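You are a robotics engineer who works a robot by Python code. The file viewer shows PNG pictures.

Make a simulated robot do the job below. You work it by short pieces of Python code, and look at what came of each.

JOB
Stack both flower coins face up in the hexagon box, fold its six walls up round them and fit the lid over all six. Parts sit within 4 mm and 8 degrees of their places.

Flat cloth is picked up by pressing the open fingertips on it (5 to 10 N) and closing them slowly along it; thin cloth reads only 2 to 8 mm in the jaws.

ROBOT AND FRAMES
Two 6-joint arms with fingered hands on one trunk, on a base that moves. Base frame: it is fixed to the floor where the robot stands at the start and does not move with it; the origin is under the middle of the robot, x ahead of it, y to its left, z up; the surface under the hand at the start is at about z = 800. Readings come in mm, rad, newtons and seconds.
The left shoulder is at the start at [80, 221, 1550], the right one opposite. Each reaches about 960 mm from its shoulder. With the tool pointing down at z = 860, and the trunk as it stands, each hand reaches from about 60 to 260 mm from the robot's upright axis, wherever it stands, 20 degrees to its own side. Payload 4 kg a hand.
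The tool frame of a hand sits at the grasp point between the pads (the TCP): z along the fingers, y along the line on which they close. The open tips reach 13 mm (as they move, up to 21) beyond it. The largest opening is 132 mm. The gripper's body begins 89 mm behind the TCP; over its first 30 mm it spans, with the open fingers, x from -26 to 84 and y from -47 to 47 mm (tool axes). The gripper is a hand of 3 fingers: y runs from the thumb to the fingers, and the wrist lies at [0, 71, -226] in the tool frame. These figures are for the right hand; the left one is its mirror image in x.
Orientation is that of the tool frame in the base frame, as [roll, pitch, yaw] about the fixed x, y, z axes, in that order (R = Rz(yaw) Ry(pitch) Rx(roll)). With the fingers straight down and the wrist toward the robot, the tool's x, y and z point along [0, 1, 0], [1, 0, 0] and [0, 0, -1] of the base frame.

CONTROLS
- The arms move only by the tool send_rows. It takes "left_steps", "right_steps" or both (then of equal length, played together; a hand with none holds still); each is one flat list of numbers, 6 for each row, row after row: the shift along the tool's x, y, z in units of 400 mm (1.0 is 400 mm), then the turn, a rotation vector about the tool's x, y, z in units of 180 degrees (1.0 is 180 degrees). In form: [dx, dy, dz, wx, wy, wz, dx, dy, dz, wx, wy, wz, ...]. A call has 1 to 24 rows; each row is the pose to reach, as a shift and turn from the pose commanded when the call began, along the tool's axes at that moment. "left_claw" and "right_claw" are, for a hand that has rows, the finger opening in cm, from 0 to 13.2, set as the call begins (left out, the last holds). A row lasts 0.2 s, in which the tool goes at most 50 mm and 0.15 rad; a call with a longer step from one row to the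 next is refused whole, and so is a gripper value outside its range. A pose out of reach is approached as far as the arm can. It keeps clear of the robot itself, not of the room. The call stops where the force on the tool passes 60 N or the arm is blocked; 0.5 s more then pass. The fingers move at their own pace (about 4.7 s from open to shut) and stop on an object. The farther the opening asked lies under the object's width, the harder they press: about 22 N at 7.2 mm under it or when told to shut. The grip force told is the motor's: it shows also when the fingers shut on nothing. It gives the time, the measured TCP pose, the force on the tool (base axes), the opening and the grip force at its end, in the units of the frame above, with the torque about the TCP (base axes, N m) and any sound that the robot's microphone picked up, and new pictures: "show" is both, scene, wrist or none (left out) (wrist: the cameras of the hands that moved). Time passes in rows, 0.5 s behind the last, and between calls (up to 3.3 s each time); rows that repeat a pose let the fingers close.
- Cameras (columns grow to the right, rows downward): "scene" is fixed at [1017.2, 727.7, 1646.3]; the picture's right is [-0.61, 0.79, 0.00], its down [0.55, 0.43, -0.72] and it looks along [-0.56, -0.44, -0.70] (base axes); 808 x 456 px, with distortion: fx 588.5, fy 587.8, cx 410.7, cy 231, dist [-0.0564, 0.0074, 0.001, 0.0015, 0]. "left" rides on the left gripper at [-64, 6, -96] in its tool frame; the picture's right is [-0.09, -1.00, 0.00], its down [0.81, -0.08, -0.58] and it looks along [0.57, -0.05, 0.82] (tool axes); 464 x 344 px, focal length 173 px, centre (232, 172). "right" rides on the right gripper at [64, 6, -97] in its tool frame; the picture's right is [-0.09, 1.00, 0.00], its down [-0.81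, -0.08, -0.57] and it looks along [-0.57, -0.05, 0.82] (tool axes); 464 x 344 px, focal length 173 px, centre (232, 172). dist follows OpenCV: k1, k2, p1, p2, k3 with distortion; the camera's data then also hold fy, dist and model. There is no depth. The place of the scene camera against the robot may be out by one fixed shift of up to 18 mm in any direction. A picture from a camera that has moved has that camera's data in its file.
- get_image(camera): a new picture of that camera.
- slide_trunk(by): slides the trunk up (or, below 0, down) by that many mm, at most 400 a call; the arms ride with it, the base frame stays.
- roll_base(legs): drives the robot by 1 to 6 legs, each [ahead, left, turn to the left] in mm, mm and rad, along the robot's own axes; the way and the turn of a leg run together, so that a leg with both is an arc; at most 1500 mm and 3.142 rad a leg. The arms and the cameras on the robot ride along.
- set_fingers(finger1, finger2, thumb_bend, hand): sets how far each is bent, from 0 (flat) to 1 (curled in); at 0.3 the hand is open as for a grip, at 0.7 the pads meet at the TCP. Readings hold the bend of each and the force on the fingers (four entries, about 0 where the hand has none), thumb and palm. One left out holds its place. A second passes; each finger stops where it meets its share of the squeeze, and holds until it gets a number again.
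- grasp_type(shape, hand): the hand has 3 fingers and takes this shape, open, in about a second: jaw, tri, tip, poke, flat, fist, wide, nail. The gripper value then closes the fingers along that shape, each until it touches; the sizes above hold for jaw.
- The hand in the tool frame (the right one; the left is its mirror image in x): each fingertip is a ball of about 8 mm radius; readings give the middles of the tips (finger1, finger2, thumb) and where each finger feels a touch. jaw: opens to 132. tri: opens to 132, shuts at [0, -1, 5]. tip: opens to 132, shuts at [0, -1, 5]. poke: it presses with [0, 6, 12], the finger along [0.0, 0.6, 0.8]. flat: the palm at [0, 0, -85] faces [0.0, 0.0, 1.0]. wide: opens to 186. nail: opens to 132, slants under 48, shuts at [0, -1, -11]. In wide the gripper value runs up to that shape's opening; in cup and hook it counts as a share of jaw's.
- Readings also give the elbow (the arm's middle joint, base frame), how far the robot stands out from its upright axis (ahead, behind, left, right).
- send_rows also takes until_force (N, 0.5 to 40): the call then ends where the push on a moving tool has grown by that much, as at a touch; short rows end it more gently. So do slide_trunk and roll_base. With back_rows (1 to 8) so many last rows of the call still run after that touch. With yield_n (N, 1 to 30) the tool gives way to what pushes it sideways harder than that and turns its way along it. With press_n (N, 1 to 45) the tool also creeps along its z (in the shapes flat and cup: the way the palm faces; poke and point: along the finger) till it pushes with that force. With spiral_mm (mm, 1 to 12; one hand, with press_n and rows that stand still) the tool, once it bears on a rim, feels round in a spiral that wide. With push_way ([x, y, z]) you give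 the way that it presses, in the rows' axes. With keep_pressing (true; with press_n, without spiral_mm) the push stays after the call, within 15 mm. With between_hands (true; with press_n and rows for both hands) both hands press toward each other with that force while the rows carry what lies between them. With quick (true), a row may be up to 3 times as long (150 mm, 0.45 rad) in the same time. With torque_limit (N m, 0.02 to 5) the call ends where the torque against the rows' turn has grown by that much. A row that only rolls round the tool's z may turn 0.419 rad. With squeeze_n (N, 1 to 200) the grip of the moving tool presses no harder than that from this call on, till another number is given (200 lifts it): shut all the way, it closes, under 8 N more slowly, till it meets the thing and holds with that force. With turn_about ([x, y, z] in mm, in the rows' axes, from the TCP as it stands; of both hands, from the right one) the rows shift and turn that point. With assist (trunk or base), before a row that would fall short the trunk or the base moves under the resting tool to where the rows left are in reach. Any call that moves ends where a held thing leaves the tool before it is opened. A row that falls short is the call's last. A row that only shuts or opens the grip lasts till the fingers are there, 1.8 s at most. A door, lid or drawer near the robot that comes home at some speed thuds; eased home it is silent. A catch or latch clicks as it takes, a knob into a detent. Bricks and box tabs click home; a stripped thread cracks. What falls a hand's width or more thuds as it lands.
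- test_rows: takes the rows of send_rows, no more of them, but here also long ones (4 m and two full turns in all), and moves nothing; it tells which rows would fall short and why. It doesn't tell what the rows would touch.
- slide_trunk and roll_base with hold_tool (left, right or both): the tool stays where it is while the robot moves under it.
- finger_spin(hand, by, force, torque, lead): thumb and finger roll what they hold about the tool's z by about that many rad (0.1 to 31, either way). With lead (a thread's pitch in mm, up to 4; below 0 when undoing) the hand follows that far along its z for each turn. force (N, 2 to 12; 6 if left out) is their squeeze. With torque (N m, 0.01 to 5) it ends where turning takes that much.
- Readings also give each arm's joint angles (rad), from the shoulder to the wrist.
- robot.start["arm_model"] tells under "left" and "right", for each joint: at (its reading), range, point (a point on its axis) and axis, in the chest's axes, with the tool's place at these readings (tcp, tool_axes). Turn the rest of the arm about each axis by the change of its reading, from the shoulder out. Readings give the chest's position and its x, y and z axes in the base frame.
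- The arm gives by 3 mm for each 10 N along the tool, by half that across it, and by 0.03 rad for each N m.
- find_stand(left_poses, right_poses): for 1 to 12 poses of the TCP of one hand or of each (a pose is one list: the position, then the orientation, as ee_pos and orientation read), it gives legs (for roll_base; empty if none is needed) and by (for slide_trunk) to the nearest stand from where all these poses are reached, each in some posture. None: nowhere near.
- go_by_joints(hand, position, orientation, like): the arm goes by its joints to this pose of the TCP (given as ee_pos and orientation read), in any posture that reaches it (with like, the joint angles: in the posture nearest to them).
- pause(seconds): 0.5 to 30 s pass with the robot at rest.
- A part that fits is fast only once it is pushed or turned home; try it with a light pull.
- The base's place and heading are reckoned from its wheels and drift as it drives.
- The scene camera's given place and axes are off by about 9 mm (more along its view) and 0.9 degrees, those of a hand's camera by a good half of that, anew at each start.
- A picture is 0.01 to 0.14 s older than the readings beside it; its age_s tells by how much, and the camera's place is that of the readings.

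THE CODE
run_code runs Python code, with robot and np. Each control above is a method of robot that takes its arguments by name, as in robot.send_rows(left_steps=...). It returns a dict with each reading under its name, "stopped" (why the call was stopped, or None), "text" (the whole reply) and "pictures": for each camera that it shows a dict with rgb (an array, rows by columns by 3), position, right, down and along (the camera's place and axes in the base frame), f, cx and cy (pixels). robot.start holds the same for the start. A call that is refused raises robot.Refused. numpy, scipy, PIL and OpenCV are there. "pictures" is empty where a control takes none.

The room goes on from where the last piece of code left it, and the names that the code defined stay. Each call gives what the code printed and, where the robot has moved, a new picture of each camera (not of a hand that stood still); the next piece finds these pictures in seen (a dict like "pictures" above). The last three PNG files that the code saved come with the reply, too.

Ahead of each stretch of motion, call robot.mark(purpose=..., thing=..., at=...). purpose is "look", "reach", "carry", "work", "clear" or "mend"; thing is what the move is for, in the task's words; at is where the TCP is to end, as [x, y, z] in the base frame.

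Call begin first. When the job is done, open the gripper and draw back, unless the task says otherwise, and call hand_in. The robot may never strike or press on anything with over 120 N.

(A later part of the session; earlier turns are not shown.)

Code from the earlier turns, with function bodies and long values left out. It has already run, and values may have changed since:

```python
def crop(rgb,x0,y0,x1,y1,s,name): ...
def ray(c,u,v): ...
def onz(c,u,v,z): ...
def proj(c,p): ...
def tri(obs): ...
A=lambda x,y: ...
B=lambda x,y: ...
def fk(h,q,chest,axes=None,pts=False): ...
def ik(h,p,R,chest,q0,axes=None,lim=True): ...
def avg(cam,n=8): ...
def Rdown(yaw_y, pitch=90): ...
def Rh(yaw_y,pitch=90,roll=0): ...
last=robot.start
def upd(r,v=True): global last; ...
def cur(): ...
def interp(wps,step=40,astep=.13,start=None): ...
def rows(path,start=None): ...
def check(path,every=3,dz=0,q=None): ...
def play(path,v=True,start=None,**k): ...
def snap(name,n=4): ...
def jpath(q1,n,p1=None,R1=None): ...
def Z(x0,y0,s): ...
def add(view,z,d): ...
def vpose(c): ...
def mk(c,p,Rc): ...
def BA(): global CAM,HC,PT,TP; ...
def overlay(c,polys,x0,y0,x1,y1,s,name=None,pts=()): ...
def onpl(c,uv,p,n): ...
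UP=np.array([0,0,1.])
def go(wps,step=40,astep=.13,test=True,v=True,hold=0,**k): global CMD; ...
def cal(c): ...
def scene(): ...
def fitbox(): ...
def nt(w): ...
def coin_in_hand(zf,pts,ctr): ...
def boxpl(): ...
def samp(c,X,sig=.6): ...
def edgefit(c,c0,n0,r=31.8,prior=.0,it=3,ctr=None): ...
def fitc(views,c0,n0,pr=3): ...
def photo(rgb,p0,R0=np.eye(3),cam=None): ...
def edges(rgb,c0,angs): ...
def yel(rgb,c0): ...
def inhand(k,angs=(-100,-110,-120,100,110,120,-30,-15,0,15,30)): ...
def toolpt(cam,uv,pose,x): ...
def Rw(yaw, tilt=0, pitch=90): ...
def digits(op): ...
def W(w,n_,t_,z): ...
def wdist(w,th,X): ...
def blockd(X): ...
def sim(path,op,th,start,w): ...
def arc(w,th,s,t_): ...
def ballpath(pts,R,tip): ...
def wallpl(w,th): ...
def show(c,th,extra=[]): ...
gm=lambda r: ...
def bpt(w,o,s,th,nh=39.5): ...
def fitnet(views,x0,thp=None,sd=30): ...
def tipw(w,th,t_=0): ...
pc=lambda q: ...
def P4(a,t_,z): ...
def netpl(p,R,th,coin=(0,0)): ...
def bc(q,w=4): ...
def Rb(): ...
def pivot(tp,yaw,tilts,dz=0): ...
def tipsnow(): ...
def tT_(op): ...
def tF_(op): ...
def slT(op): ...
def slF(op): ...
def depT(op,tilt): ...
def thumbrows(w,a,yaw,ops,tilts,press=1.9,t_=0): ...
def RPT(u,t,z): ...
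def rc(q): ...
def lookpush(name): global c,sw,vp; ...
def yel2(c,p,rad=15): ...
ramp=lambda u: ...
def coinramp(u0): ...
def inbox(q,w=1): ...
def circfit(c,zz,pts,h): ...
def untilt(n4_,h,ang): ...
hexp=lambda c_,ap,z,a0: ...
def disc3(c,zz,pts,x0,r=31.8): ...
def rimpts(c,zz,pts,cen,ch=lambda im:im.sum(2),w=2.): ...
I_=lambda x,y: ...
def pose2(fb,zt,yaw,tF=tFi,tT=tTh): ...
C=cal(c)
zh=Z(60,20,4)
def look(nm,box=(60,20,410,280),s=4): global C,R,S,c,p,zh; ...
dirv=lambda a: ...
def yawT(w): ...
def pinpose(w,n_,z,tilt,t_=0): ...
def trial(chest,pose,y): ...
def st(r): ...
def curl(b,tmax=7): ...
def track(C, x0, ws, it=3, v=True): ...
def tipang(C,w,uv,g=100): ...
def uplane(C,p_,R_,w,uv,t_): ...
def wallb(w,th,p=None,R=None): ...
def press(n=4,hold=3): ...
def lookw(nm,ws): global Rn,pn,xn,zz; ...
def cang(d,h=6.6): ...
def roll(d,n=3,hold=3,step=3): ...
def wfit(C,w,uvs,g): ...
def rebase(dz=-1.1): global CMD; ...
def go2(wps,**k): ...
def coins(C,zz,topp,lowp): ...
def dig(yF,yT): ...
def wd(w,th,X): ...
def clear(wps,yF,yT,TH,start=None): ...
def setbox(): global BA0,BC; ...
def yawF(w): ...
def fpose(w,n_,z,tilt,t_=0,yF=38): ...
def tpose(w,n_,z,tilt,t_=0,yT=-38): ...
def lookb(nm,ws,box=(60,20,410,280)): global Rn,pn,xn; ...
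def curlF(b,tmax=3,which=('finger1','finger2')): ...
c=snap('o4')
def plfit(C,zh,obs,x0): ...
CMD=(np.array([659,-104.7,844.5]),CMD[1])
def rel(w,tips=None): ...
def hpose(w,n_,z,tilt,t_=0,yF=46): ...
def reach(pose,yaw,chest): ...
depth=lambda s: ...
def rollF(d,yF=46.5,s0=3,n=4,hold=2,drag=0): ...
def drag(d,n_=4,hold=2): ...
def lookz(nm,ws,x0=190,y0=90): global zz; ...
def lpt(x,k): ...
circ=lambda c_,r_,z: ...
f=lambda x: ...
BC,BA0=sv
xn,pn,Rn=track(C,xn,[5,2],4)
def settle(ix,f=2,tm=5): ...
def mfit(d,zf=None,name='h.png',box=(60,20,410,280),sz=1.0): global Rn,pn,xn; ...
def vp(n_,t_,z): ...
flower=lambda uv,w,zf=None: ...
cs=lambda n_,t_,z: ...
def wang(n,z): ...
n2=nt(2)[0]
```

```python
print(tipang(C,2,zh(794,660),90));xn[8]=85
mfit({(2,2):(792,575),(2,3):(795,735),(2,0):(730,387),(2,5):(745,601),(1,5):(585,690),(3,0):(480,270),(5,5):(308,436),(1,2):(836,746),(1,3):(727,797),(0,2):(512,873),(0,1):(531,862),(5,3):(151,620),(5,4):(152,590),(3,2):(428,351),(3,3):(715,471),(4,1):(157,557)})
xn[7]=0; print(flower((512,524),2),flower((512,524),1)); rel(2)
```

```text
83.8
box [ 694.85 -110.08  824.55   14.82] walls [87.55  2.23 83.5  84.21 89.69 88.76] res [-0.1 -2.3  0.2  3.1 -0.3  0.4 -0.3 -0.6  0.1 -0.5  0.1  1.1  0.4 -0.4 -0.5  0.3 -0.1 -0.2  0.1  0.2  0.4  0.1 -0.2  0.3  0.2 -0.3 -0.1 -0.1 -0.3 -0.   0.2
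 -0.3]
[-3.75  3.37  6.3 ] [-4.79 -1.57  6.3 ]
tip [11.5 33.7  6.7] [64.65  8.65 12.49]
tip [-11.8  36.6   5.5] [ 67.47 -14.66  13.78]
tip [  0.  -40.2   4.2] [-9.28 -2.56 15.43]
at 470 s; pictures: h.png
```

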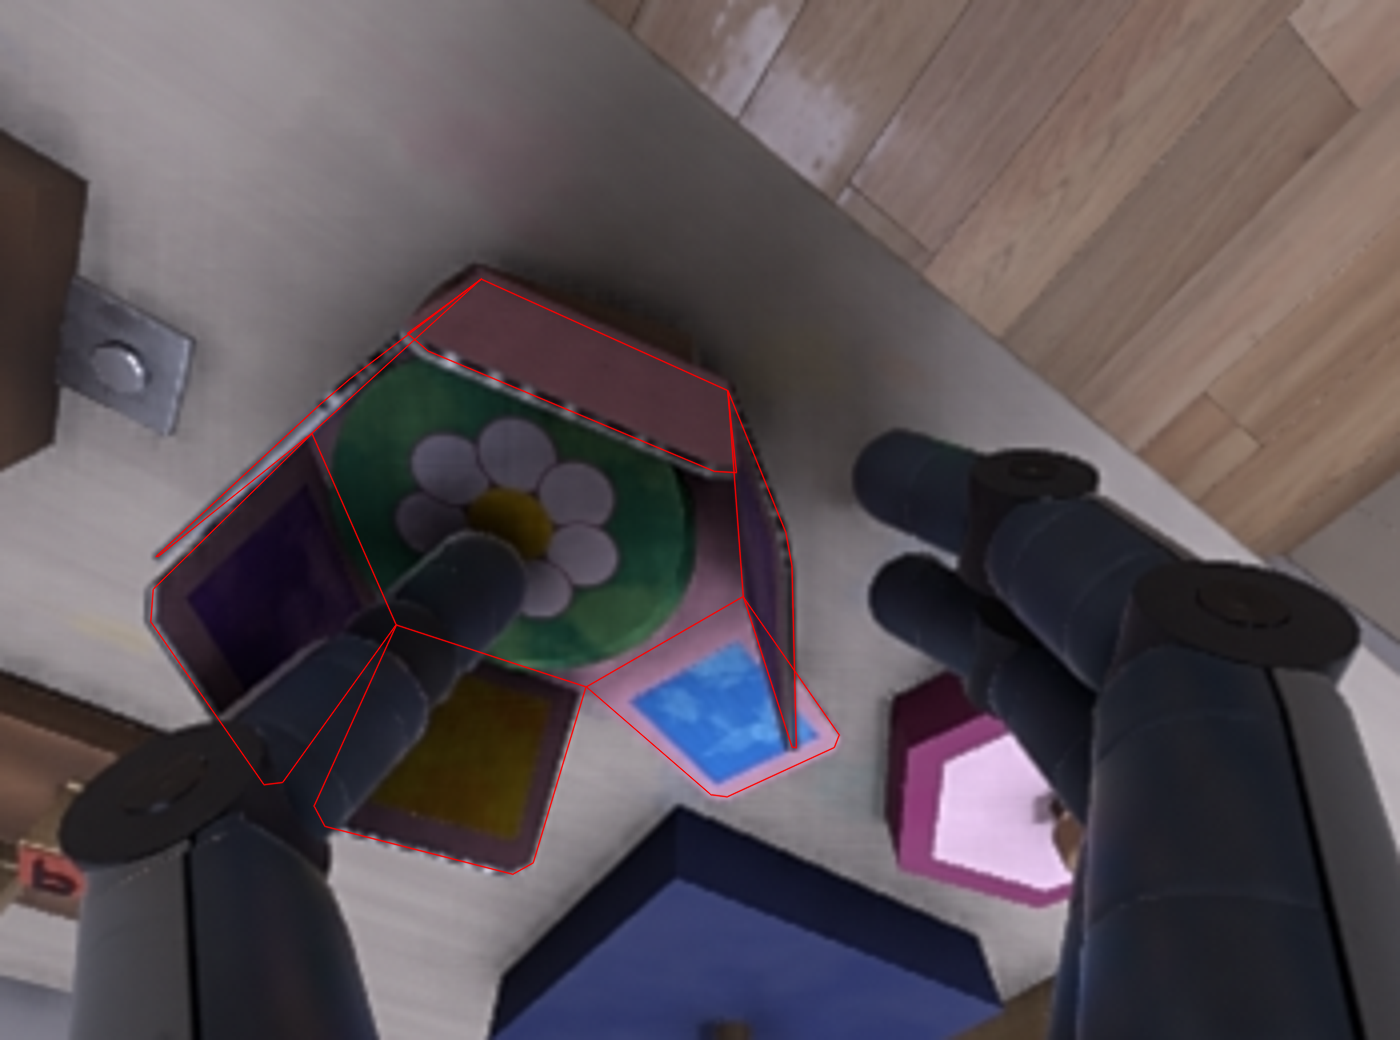

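```python
setbox();TH=list(xn[6:12]);print(TH,BC,BA0)
print([k for k in last.keys()]);print(last['right_joint angles'],last.get('chest'),last.get('chest position'))
print([(j['range']) for j in robot.start['arm_model']['right']['joints']] if 'joints' in robot.start['arm_model']['right'] else robot.start['arm_model']['right'])
print(yawF(1),yawT(1))
```

```text
[np.float64(87.55392578068331), np.float64(0.0), np.float64(83.49510543029587), np.float64(84.20991096397219), np.float64(89.68582713238446), np.float64(88.75673961037978)] [ 694.85 -110.08  826.3 ] -5.536927577459291
['stopped', 'text', 'time', 'left_ee_pos', 'left_orientation', 'left_ft_force', 'left_mean force', 'left_torque', 'left_opening', 'left_gripper_force', 'left_shape', 'left_bend', 'left_finger forces', 'left_fingertips', 'left_joint angles', 'left_elbow', 'right_ee_pos', 'right_orientation', 'right_ft_force', 'right_mean force', 'right_torque', 'right_opening', 'right_gripper_force', 'right_shape', 'right_bend', 'right_finger forces', 'right_fingertips', 'right_touch', 'right_joint angles', 'right_elbow', 'trunk travel left (down, up)', 'robot x, y, heading', 'stands out', 'chest position', 'chest axes', 'pictures']
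[-0.323, 0.162, 0.0, 1.243, -0.714, -1.372, -1.538] None [168.4, 72.2, 1529.2]
{'at': [-0.00768, 0.85818, 0.0, 0.46565, 0.00559, -2.02039, 0.0082], 'range': [[-1.8675, 1.8675], [-1.15192, 2.16421], [0.0, 0.0], [0.03491, 2.56563], [-2.86234, 2.86234], [-2.00713, 2.00713], [-3.00197, 3.00197]], 'point': [[75.2, -223.1, 103.7], [75.5, -222.9, 0.1], [160.8, -222.2, -73.2], [384.6, -220.3, -215.5], [481.7, -219.5, -278.8], [707.3, -217.7, -334.9], [662.6, -217.6, -388.8]], 'axis': [[0.0029, 0.0013, -1.0], [0.0076, -1.0, -0.0013], [0.0, 0.0, 0.0], [0.0076, -1.0, -0.0013], [0.9703, 0.0077, -0.2416], [0.0063, -1.0, -0.0068], [-0.6393, 0.0012, -0.7689]], 'slides': [False, False, False, False, False, False, False], 'tcp': [637.6, -217.3, -560.9], 'tool_axes': [[0.0, 1.0, 0.0016], [1.0, 0.0, 0.0045], [0.0045, 0.0016, -1.0]]}
54.463072422540705 -125.53692757745932
at 470 s; pictures: none, as the robot has not moved
```

```python
ch=np.array(last['chest position'])
for cz in (1529,1586,1450):
    cc=[ch[0],ch[1],cz]
    print(cz,'F hook',reach(tpose(1,16,13,20,0,-39),54.5,cc),'F fin',reach(tpose(1,-9,13,0,0,-39),54.5,cc))
    print(cz,'T hook',reach(hpose(1,20,14,-23),-125.5,cc),'T fin',reach(hpose(1,-9,14,1,0,37),-125.5,cc))
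    for tl in (0,-10,-20):
        print('  tilt',tl,[(y,reach((np.array([690,-105,903.]),Rw(y,tl)),y,cc)[0][[3,5]].round(2).tolist()) for y in (60,30,0,-30,-60)])
```

```text
1529 F hook (array([-0.34,  0.75,  0.  ,  0.21, -0.54, -1.71, -0.49]), np.float64(45.082461219116325)) F fin (array([-0.24,  0.51,  0.  ,  0.72, -0.44, -1.77, -0.68]), np.float64(1.468237795373208e-13))
1529 T hook (array([-0.22,  0.48,  0.  ,  0.75,  0.23, -1.01,  2.31]), np.float64(5.259943718733711e-13)) T fin (array([-0.01,  0.15,  0.  ,  1.25,  0.66, -1.04,  1.96]), np.float64(4.2608591468651277e-13))
  tilt 0 [(60, [1.19, -1.97]), (30, [1.09, -2.13]), (0, [1.07, -2.17]), (-30, [1.12, -2.08]), (-60, [1.24, -1.88])]
  tilt -10 [(60, [1.34, -1.89]), (30, [1.3, -2.04]), (0, [1.29, -2.08]), (-30, [1.31, -2.0]), (-60, [1.36, -1.81])]
  tilt -20 [(60, [1.44, -1.8]), (30, [1.45, -1.92]), (0, [1.45, -1.95]), (-30, [1.44, -1.88]), (-60, [1.43, -1.73])]
1586 F hook (array([-0.33,  0.69,  0.  ,  0.21, -0.53, -1.56, -0.44]), np.float64(71.26873865861062)) F fin (array([-0.24,  0.68,  0.  ,  0.21, -0.44, -1.43, -0.53]), np.float64(11.278065300987464))
1586 T hook (array([-0.22,  0.67,  0.  ,  0.21,  0.33, -0.65,  2.16]), np.float64(10.26883523964583)) T fin (array([-0.01,  0.95,  0.  , -0.56,  1.69, -0.56,  0.62]), np.float64(4.687857110319816e-13))
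  tilt 0 [(60, [0.94, -1.8]), (30, [0.81, -1.92]), (0, [0.78, -1.95]), (-30, [0.86, -1.89]), (-60, [1.0, -1.72])]
  tilt -10 [(60, [1.12, -1.73]), (30, [1.07, -1.86]), (0, [1.06, -1.9]), (-30, [1.09, -1.82]), (-60, [1.14, -1.65])]
  tilt -20 [(60, [1.23, -1.63]), (30, [1.25, -1.75]), (0, [1.25, -1.78]), (-30, [1.24, -1.71]), (-60, [1.22, -1.57])]
1450 F hook (array([-0.35,  0.84,  0.  ,  0.21, -0.56, -1.9 , -0.56]), np.float64(12.945229037768275)) F fin (array([-0.24,  0.41,  0.  ,  1.11, -0.49, -2.04, -0.82]), np.float64(3.745464587921469e-13))
1450 T hook (array([-0.22,  0.38,  0.  ,  1.14,  0.2 , -1.3 ,  2.38]), np.float64(2.9322136187133217e-12)) T fin (array([-0.01,  0.11,  0.  ,  1.53,  0.6 , -1.24,  2.12]), np.float64(3.1502568960285534e-13))
  tilt 0 [(60, [1.44, -2.17]), (30, [1.35, -2.36]), (0, [1.33, -2.41]), (-30, [1.38, -2.3]), (-60, [1.49, -2.07])]
  tilt -10 [(60, [1.56, -2.1]), (30, [1.53, -2.27]), (0, [1.52, -2.31]), (-30, [1.54, -2.21]), (-60, [1.58, -2.01])]
  tilt -20 [(60, [1.66, -2.02]), (30, [1.67, -2.15]), (0, [1.67, -2.18]), (-30, [1.66, -2.1]), (-60, [1.65, -1.95])]
at 470 s; pictures: none, as the robot has not moved
```

```python
rebase(-1)
lift=[(CMD[0]+UP*7,CMD[1],7),(CMD[0]+UP*62+n2*3,CMD[1],25)]
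clear(lift,35,-40.2,TH)
turn=[(np.array([695,-90,912.]),Rw(75,-6)),(np.array([705,-100,917.]),Rw(40,-17)),(np.array([708,-105,918.]),Rw(0,-21)),(np.array([712,-100,918.]),Rw(-40,-21)),(np.array([720,-85,916.]),Rw(-85,-21)),hpose(1,34,95,-21)]
clear(turn,46,-47,TH,start=lift[-1][:2])
check(interp(lift+turn,40,.14,CMD),3)
hook=[hpose(1,34,42,-21),hpose(1,34,25,-24),hpose(1,31,17.3,-24),hpose(1,21.5,16.5,-24),hpose(1,20.3,15.3,-22.6)]
clear(hook,46,-24,TH,start=turn[-1])
```

```text
0 walls [16.7 23.4 17.3 23.8 19.2  7. ] block 81 table 30.9 coin 0.3
1 walls [18.1 27.1 15.7 24.4 20.5  9.6] block 83 table 38.1 coin 7.5
0 walls [32.5 74.1 33.8 36.3 22.2 25.9] block 93 table 91.4 coin 60.7
1 walls [47.3 77.9 36.  24.4 18.3 27.4] block 92 table 90.6 coin 59.0
2 walls [47.1 79.1 27.5 18.  18.3 34.4] block 96 table 88.6 coin 57.0
3 walls [48.3 65.7 15.1 18.  27.8 48.9] block 99 table 88.6 coin 57.0
4 walls [45.4 60.9 14.7 31.  54.2 46.1] block 99 table 86.6 coin 56.5
5 walls [40.6 58.4 32.5 61.7 54.3 46.8] block 99 table 80.1 coin 81.0
0 [684. -81. 850.] [-0.32  0.17  0.    1.24 -0.71 -1.38 -1.55] 0.0
3 [683. -78. 905.] [-0.33  0.14  0.    1.44 -0.7  -1.52 -1.65] 0.0
6 [690. -85. 909.] [-0.27  0.22  0.    1.37 -0.62 -1.73 -1.36] 0.0
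9 [697. -92. 913.] [-0.21  0.26  0.    1.33 -0.48 -1.88 -1.06] 0.0
12 [703. -98. 916.] [-0.14  0.24  0.    1.38 -0.3  -1.94 -0.75] 0.0
15 [ 706. -102.  917.] [-0.11  0.22  0.    1.41 -0.15 -1.98 -0.39] 0.0
18 [ 708. -104.  918.] [-0.11  0.2   0.    1.44 -0.01 -1.98 -0.02] 0.0
21 [ 710. -103.  918.] [-0.12  0.2   0.    1.44  0.14 -1.94  0.42] 0.0
24 [ 712. -100.  918.] [-0.14  0.22  0.    1.41  0.25 -1.85  0.87] 0.0
27 [716. -92. 917.] [-0.16  0.24  0.    1.37  0.32 -1.72  1.27] 0.0
30 [720. -85. 916.] [-0.17  0.28  0.    1.32  0.33 -1.57  1.66] 0.0
33 [730. -66. 913.] [-0.2   0.33  0.    1.23  0.3  -1.42  2.01] 0.0
36 [741. -46. 909.] [-0.23  0.39  0.    1.13  0.23 -1.28  2.38] 0.0
0 walls [ 4.1 14.2  6.8 42.2 61.6 39.1] block 99 table 35.4 coin 28.0
1 walls [ 3.   4.1  4.7 40.2 60.7 37.8] block 99 table 15.0 coin 11.0
2 walls [ 2.6  3.7  4.7 37.1 57.9 35. ] block 99 table 7.3 coin 3.3
3 walls [ 3.2 -0.8  5.8 30.9 48.4 28.5] block 99 table 6.5 coin 2.5
4 walls [ 5.7 -1.6  9.1 30.1 46.6 27.4] block 99 table 6.7 coin 1.3
at 470 s; pictures: none, as the robot has not moved
```

```python
for yF,yT,nn,tl in [(38,-39.5,27,-21.5),(40,-41.3,24,-21),(41,-42.3,22,-20.5)]:
    hook=[hpose(1,nn,42,-21,0,yF),hpose(1,nn,25,tl,0,yF),hpose(1,nn-1,18,tl,0,yF),hpose(1,20,16,tl,0,yF),hpose(1,20,13.3,tl,0,yF)]
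    print(yF,inbox(hook[-1][0]+hook[-1][1]@[0,yT,4],1));clear(hook,yF,yT,TH,start=hpose(1,nn,95,-21,0,yF))
clear(turn[:-1]+[hpose(1,25,85,-21,0,40)],40,-41,TH,start=lift[-1][:2])
```

```text
38 [ 92.47  -0.   -12.42]
0 walls [ 6.7 12.   9.6 36.5 51.4 32.9] block 99 table 32.6 coin 28.0
1 walls [ 6.   5.1  7.7 33.  49.6 29.6] block 99 table 14.9 coin 11.0
2 walls [ 6.   5.2  7.4 31.6 48.6 28.7] block 99 table 7.9 coin 4.0
3 walls [ 6.9  3.2  8.1 28.1 42.6 25.3] block 99 table 5.9 coin 2.0
4 walls [ 8.6  4.   9.9 27.9 42.6 25.2] block 99 table 3.2 coin -0.7
40 [ 96.26  -0.   -13.15]
0 walls [ 8.2 11.4 11.1 34.8 49.4 31.2] block 99 table 31.2 coin 28.0
1 walls [ 7.5  5.9  9.2 31.6 47.3 28.1] block 99 table 14.2 coin 11.0
2 walls [ 7.5  6.2  8.9 30.3 46.2 27.3] block 99 table 7.2 coin 4.0
3 walls [ 8.1  6.5  9.5 28.5 43.2 25.6] block 99 table 5.2 coin 2.0
4 walls [ 8.1  7.3  9.9 28.2 43.2 25.5] block 99 table 2.5 coin -0.7
41 [ 98.38  -0.   -13.18]
0 walls [ 9.2 10.8 12.1 33.6 47.9 30. ] block 99 table 30.5 coin 28.0
1 walls [ 8.5  5.9 10.2 30.6 45.5 27.1] block 99 table 14.2 coin 11.0
2 walls [ 8.4  6.3  9.9 29.3 44.5 26.3] block 99 table 7.2 coin 4.0
3 walls [ 8.5  8.1 10.  28.6 43.5 25.7] block 99 table 5.2 coin 2.0
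4 walls [ 8.   9.   9.9 28.3 43.4 25.6] block 99 table 2.5 coin -0.7
0 walls [34.7 72.7 29.8 36.5 25.  29.6] block 98 table 91.4 coin 60.7
1 walls [43.8 77.2 32.7 28.1 22.1 30.3] block 97 table 92.3 coin 60.7
2 walls [43.7 78.9 29.7 22.7 22.2 35.1] block 99 table 90.7 coin 59.1
3 walls [45.4 67.1 18.1 22.7 30.3 46.1] block 99 table 90.7 coin 59.1
4 walls [43.2 63.  16.5 33.6 54.1 44.4] block 99 table 88.7 coin 58.3
5 walls [32.1 50.5 30.8 50.6 53.7 43. ] block 99 table 74.3 coin 71.0
at 470 s; pictures: none, as the robot has not moved
```

```python
hp=hpose(1,27,62,-21,0,38)
robot.mark(purpose='reach',thing='box wall',at=[float(x) for x in hp[0]])
r=go2(lift);st(r)
path=turn[:-1]+[hpose(1,27,85,-21,0,38),(*hp,12)]
clear(path,38,-39.5,TH)
r=go(path[:3],astep=.14,v=False,right_claw=6.0);st(r);print(r['stopped'],r['right_joint angles'])
if not r['stopped']:
    r=go(path[3:],astep=.14,v=False);st(r);print(r['stopped'],r['right_joint angles'])
look('v0');overlay(C,[wallb(w,xn[6+w]) for w in range(6)],60,20,410,280,4,'h2.png')
```

```text
read-cmd [0.64 0.46 0.03] [0.04 0.04 0.06]
471.5 F [0.0, 0.1, 0.0, 0.1, 0.0, 0.0] mean None bend [0.52, 0.52, 0.51] thumb [0.0, -40.2, 4.2] f1 [11.5, 38.5, 5.0] z [683.9, -77.6, 905.0] None None
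0 walls [35.2 72.2 28.6 36.7 25.8 30.5] block 99 table 91.4 coin 60.7
1 walls [42.6 77.  31.8 29.1 23.1 31.2] block 98 table 92.7 coin 61.1
2 walls [42.7 78.9 30.4 23.9 23.3 35.5] block 99 table 91.2 coin 59.6
3 walls [44.6 67.6 19.  24.  31.  45.3] block 99 table 91.2 coin 59.6
4 walls [42.5 63.5 17.2 34.4 54.2 44. ] block 99 table 89.2 coin 58.7
5 walls [31.8 51.4 30.6 51.7 54.1 43.6] block 99 table 75.6 coin 71.0
6 walls [12.5 29.3 15.2 40.9 57.4 37.3] block 99 table 52.6 coin 48.0
  read-cmd [-1.4  1.8 -0.8] [ 0.29  0.34 -0.22]
475.1 F [0.0, 0.0, 0.1, 0.0, 0.1, 0.0] mean None bend [0.52, 0.52, 0.52] thumb [0.1, -38.5, 3.6] f1 [11.5, 38.5, 5.0] z [706.6, -103.2, 917.2] None None
None [-0.105, 0.182, 0.0, 1.464, 0.042, -1.979, 0.115]
  read-cmd [-1.11  0.28 -0.35] [ 0.16  0.24 -0.04]
479.4 F [0.0, 0.1, 0.0, 0.0, 0.1, 0.0] mean None bend [0.52, 0.52, 0.52] thumb [0.1, -38.5, 3.6] f1 [11.5, 38.5, 5.0] z [731.1, -57.5, 879.0] None None
None [-0.209, 0.363, 0.0, 1.096, 0.241, -1.223, 2.342]
vpose-cmd [-0.91 -0.41 -0.33]
[ 25.67 -11.04 888.1 ] [ 27.27  12.26 887.06] [ 98.06   0.49 861.86]
at 479 s; pictures: scene, right, s.png, h.png, h2.png
```

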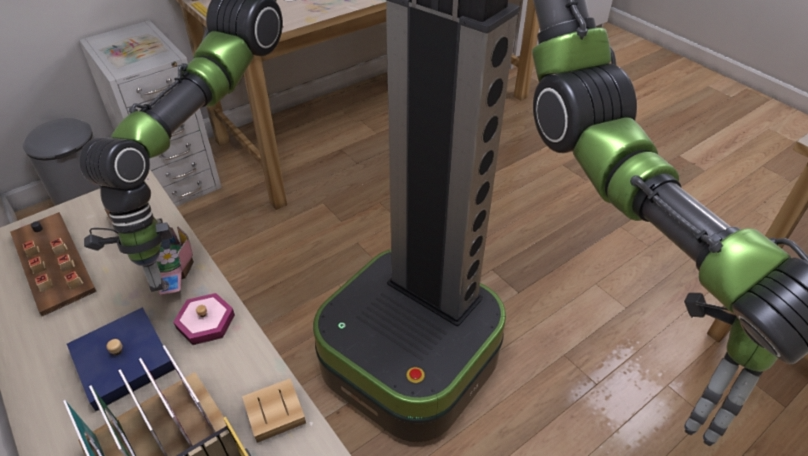

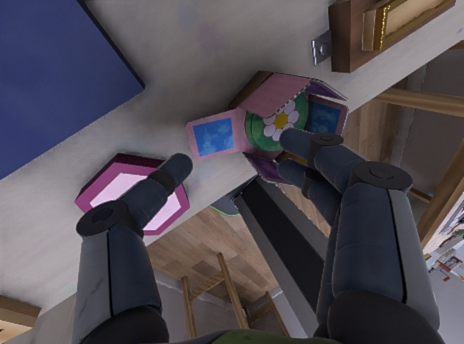

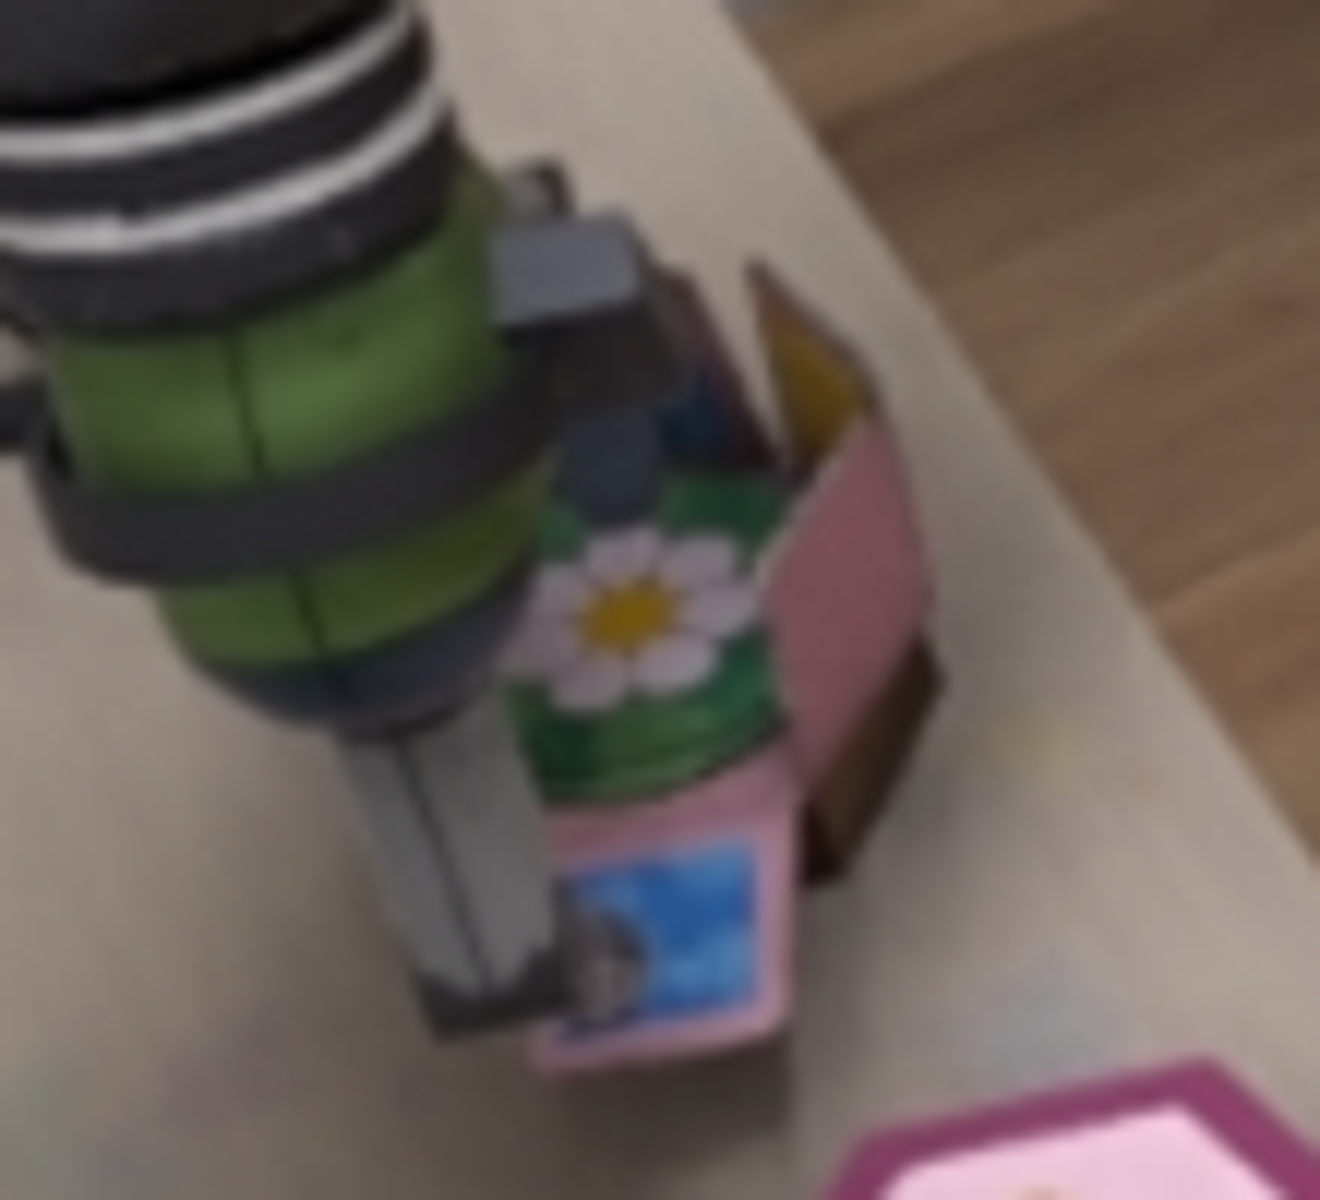

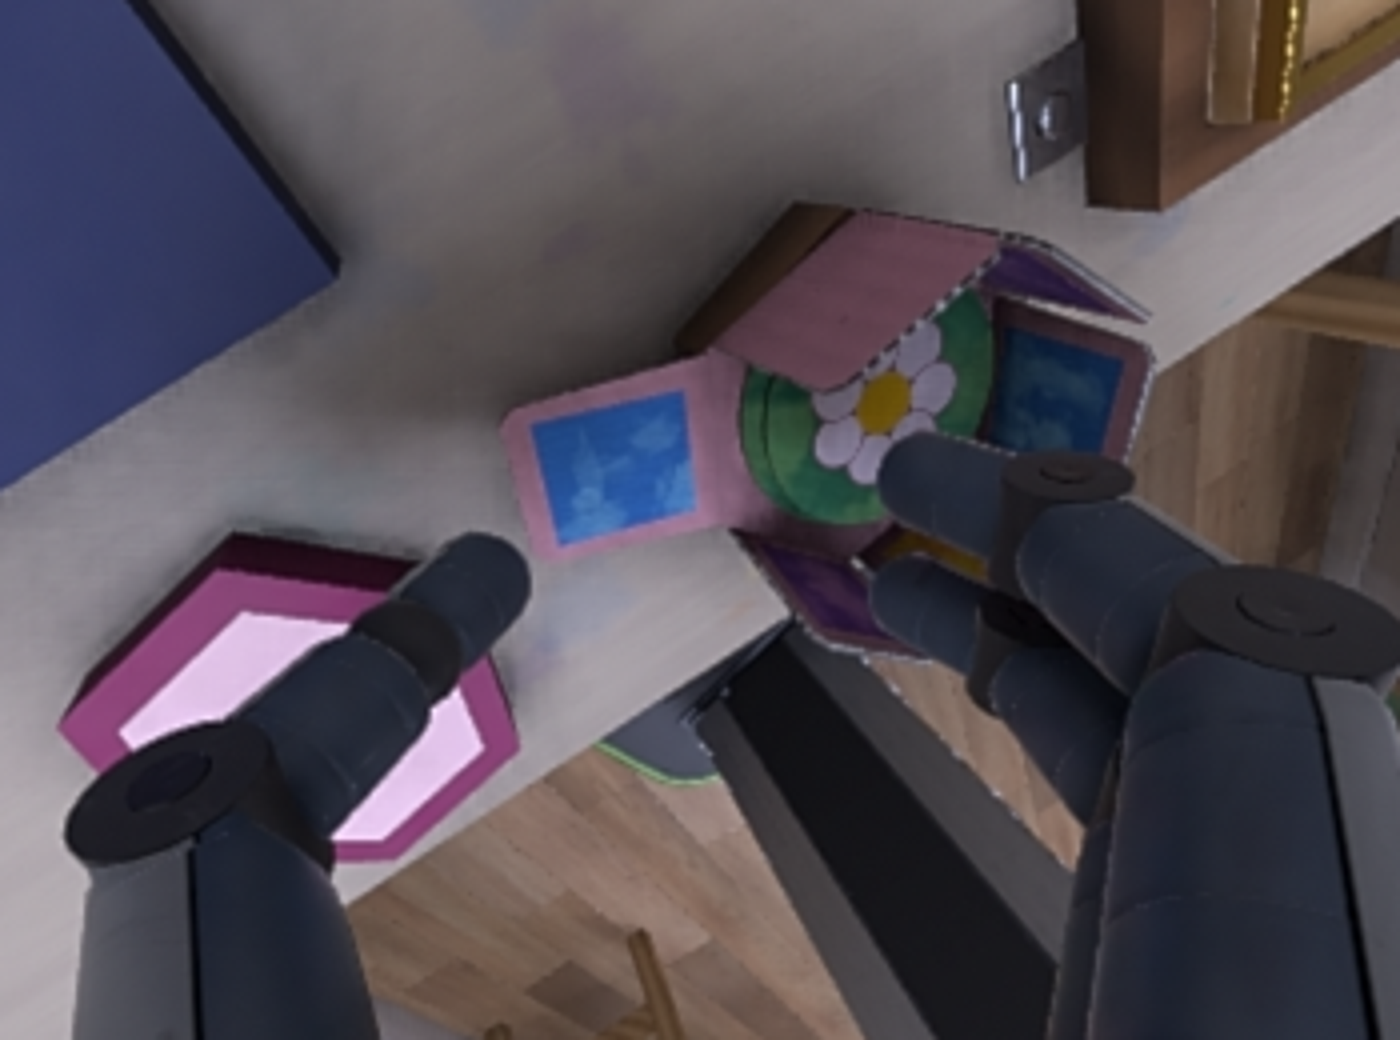

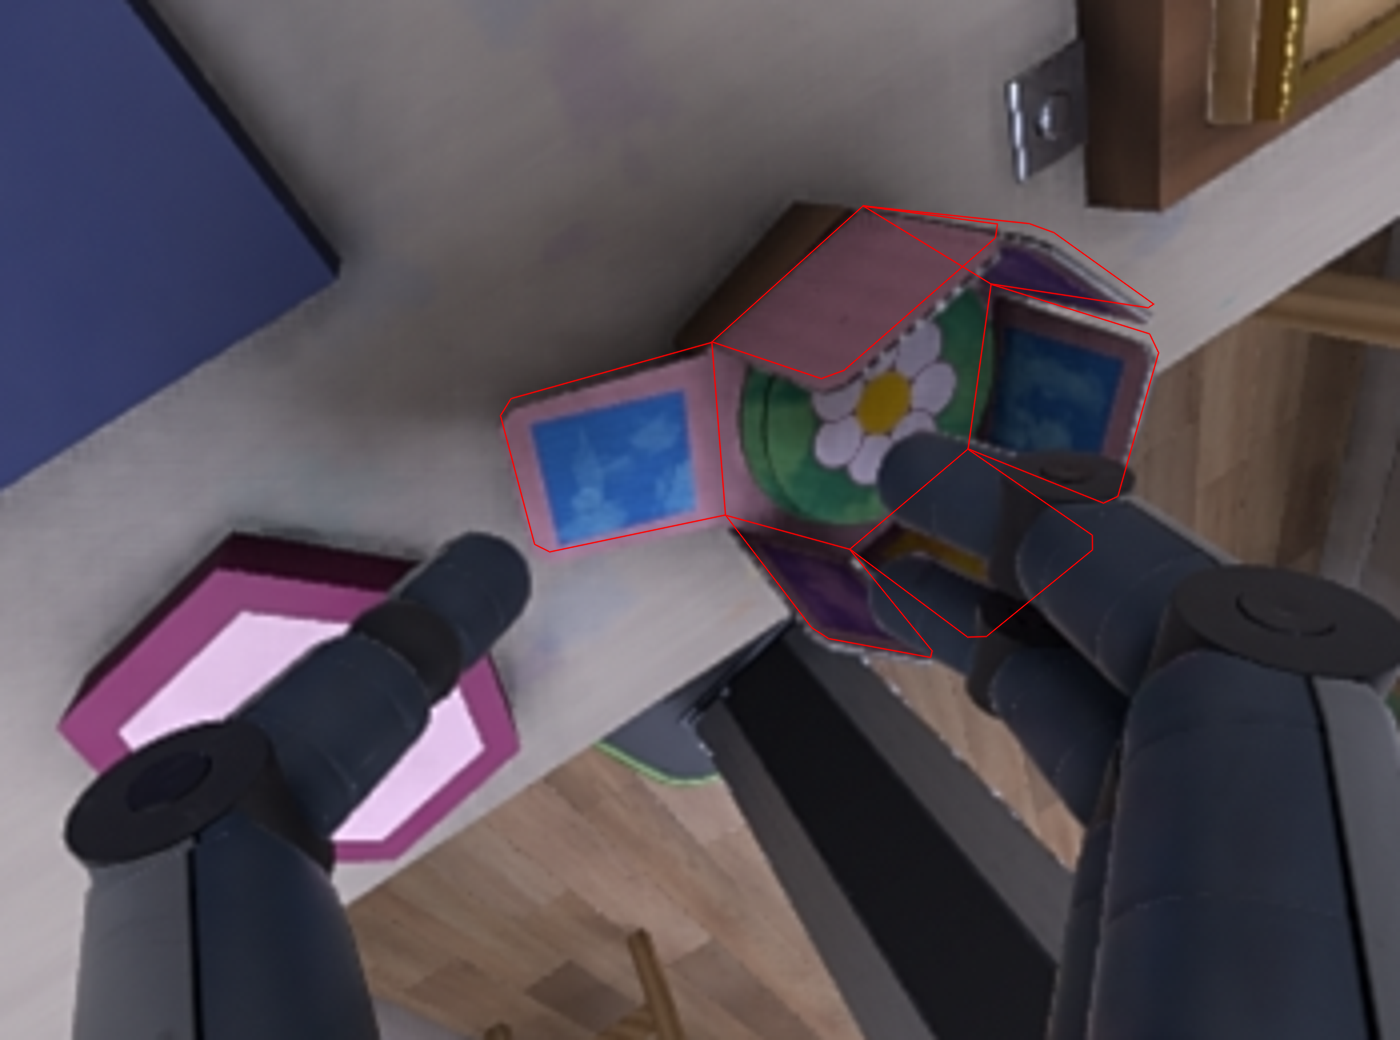

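```python
mfit({(1,0):(730,527),(1,5):(712,350),(1,1):(550,561),(1,2):(534,554),(1,3):(501,424),(1,4):(510,408),(0,1):(820,389),(0,2):(842,384),(0,3):(997,250),(0,4):(997,235),(4,1):(1146,344),(4,2):(1153,361),(2,4):(808,634),(2,3):(828,646),(5,4):(1144,320),(0,5):(858,212)},name='h2.png',sz=.3);xn[7]=0;rel(1)
print(flower((884,402),1))
x_=xn.copy();xn,pn,Rn=track(C,xn,[1,4],4);rel(1);print(flower((884,402),1))
coins(C,zh,[(767,385),(764,420),(770,460),(790,497),(820,518),(850,524),(992,345),(990,385),(984,305)],[(747,375),(742,410),(746,445),(757,478)])
overlay(C,[wallb(w,xn[6+w]) for w in range(6)],170,55,360,195,7,'h.png')
```

```text
box [ 694.5  -108.63  825.95   14.83] walls [88.08  1.66 83.8  84.21 91.2  89.99] res [-0.8 -0.7 -0.2 -0.1 -0.4  0.2 -0.2  0.1 -0.6  0.3 -0.2  0.   0.2  0.3  0.5 -0.5 -0.3 -0.1  0.2  0.1 -0.2 -0.3  0.2  0.2  0.7  0.4  0.   0.1  0.3  0.2  0.5
  0.1]
tip [11.5 38.5  5. ] [ 24.7  -12.17  62.15]
tip [-11.8  36.6   5.5] [26.29 11.14 61.12]
tip [  0.1 -38.5   3.6] [97.08 -0.65 35.92]
[-3.85 -2.77  6.3 ]
box [ 693.19 -108.65  824.68] rot [ 0.1   0.03 14.95] n 36 mad 0.05
tip [11.5 38.5  5. ] [ 25.5  -13.18  63.42]
tip [-11.8  36.6   5.5] [27.15 10.12 62.34]
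tip [  0.1 -38.5   3.6] [97.89 -1.86 37.09]
[-3.96 -3.24  6.3 ]
top (array([-3.72, -2.97]), array([ 1.03,  0.41, -0.03, -0.04,  0.21,  0.68,  0.35,  0.68,  0.68])) low (array([ 0.88, -4.7 ]), array([ 0.14, -0.02, -0.31,  0.22]))
top room per wall [np.float64(-0.7), np.float64(3.7), np.float64(4.4), np.float64(0.7), np.float64(-3.7), np.float64(-4.4)]
low room per wall [np.float64(-4.5), np.float64(-0.9), np.float64(3.6), np.float64(4.5), np.float64(0.9), np.float64(-3.6)]
at 479 s; pictures: h2.png, h.png
```

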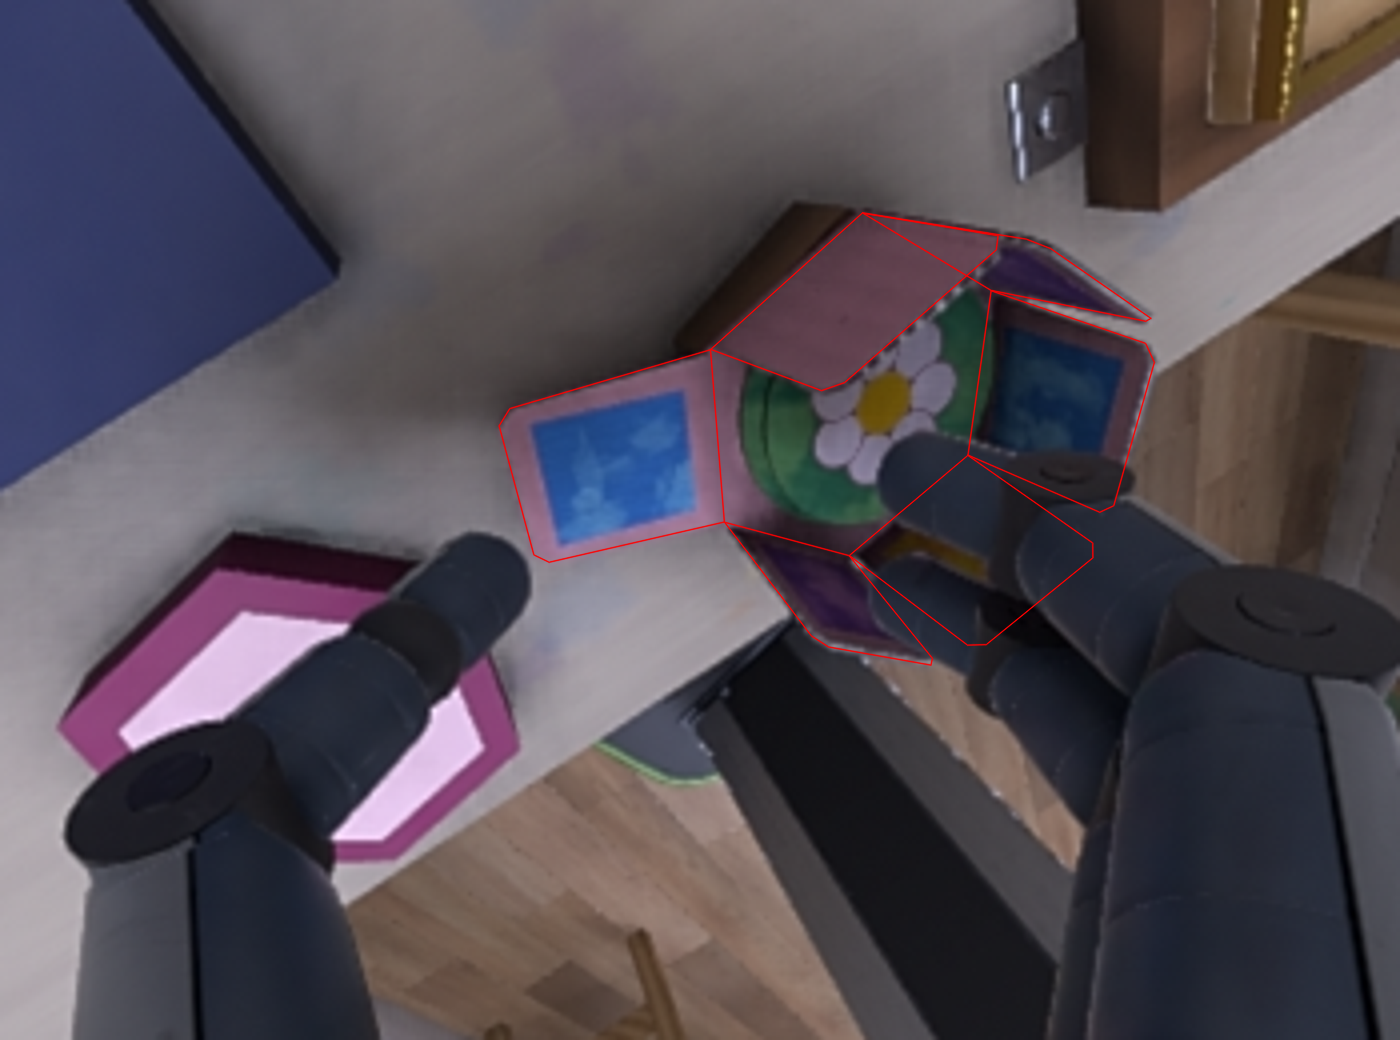

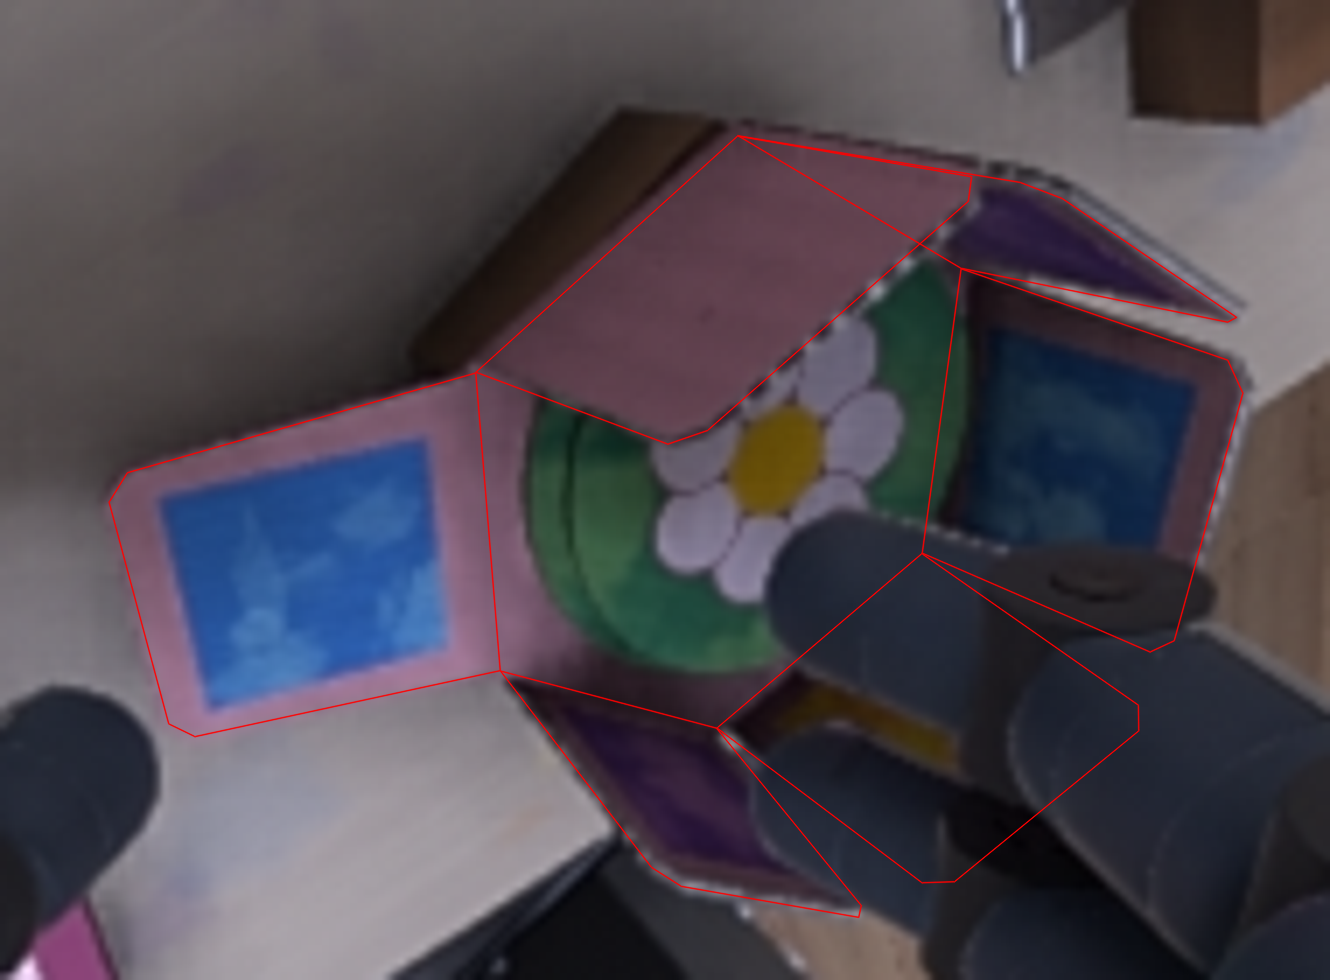

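```python
xn[:6]=(xn[:6]+x_[:6])/2;pn=xn[:3].copy();setbox();BC[2]=826;rebase(0);TH=list(xn[6:12])
hook=[(*hpose(1,27.5,42,-21,0,38),10),(*hpose(1,27.5,25,-21.7,0,38),8),(*hpose(1,26.5,19.5,-21.7,0,38),5)]
clear(hook,38,-39,TH)
robot.mark(purpose='reach',thing='box wall',at=[float(x) for x in hpose(1,20,14,-21.7,0,38)[0]])
st(go(hook,v=False));lookb('v1',[1,4]);rel(1)
```

```text
0 walls [ 6.1 12.1  9.2 36.8 50.7 32.2] block 99 table 32.5 coin 28.0
1 walls [ 5.5  5.1  7.3 33.3 48.9 29.2] block 99 table 14.6 coin 11.0
2 walls [ 5.6  5.1  7.2 32.1 48.1 28.2] block 99 table 9.1 coin 5.5
  read-cmd [ 0.62  1.1  -0.1 ] [ 0.09  0.01 -0.06]
481.4 F [0.0, 0.0, 0.0, 0.0, 0.1, 0.0] mean None bend [0.52, 0.52, 0.52] thumb [0.1, -38.5, 3.6] f1 [11.5, 38.5, 5.0] z [731.4, -55.7, 836.0] None None
vpose-cmd [ 0.55  1.65 -0.06]
[ 27.66 -10.94 845.56] [ 29.28  12.36 844.41] [ 99.78   0.37 818.51] box [ 692.6  -108.89  826.18] rot [ 0.05  0.03 14.79] n 37 mad 0.05
tip [11.5 38.5  5. ] [ 28.62 -11.75  19.39]
tip [-11.8  36.6   5.5] [30.19 11.55 18.21]
tip [  0.1 -38.5   3.6] [100.71  -0.34  -7.69]
at 481 s; pictures: scene, right, s.png, h.png
```

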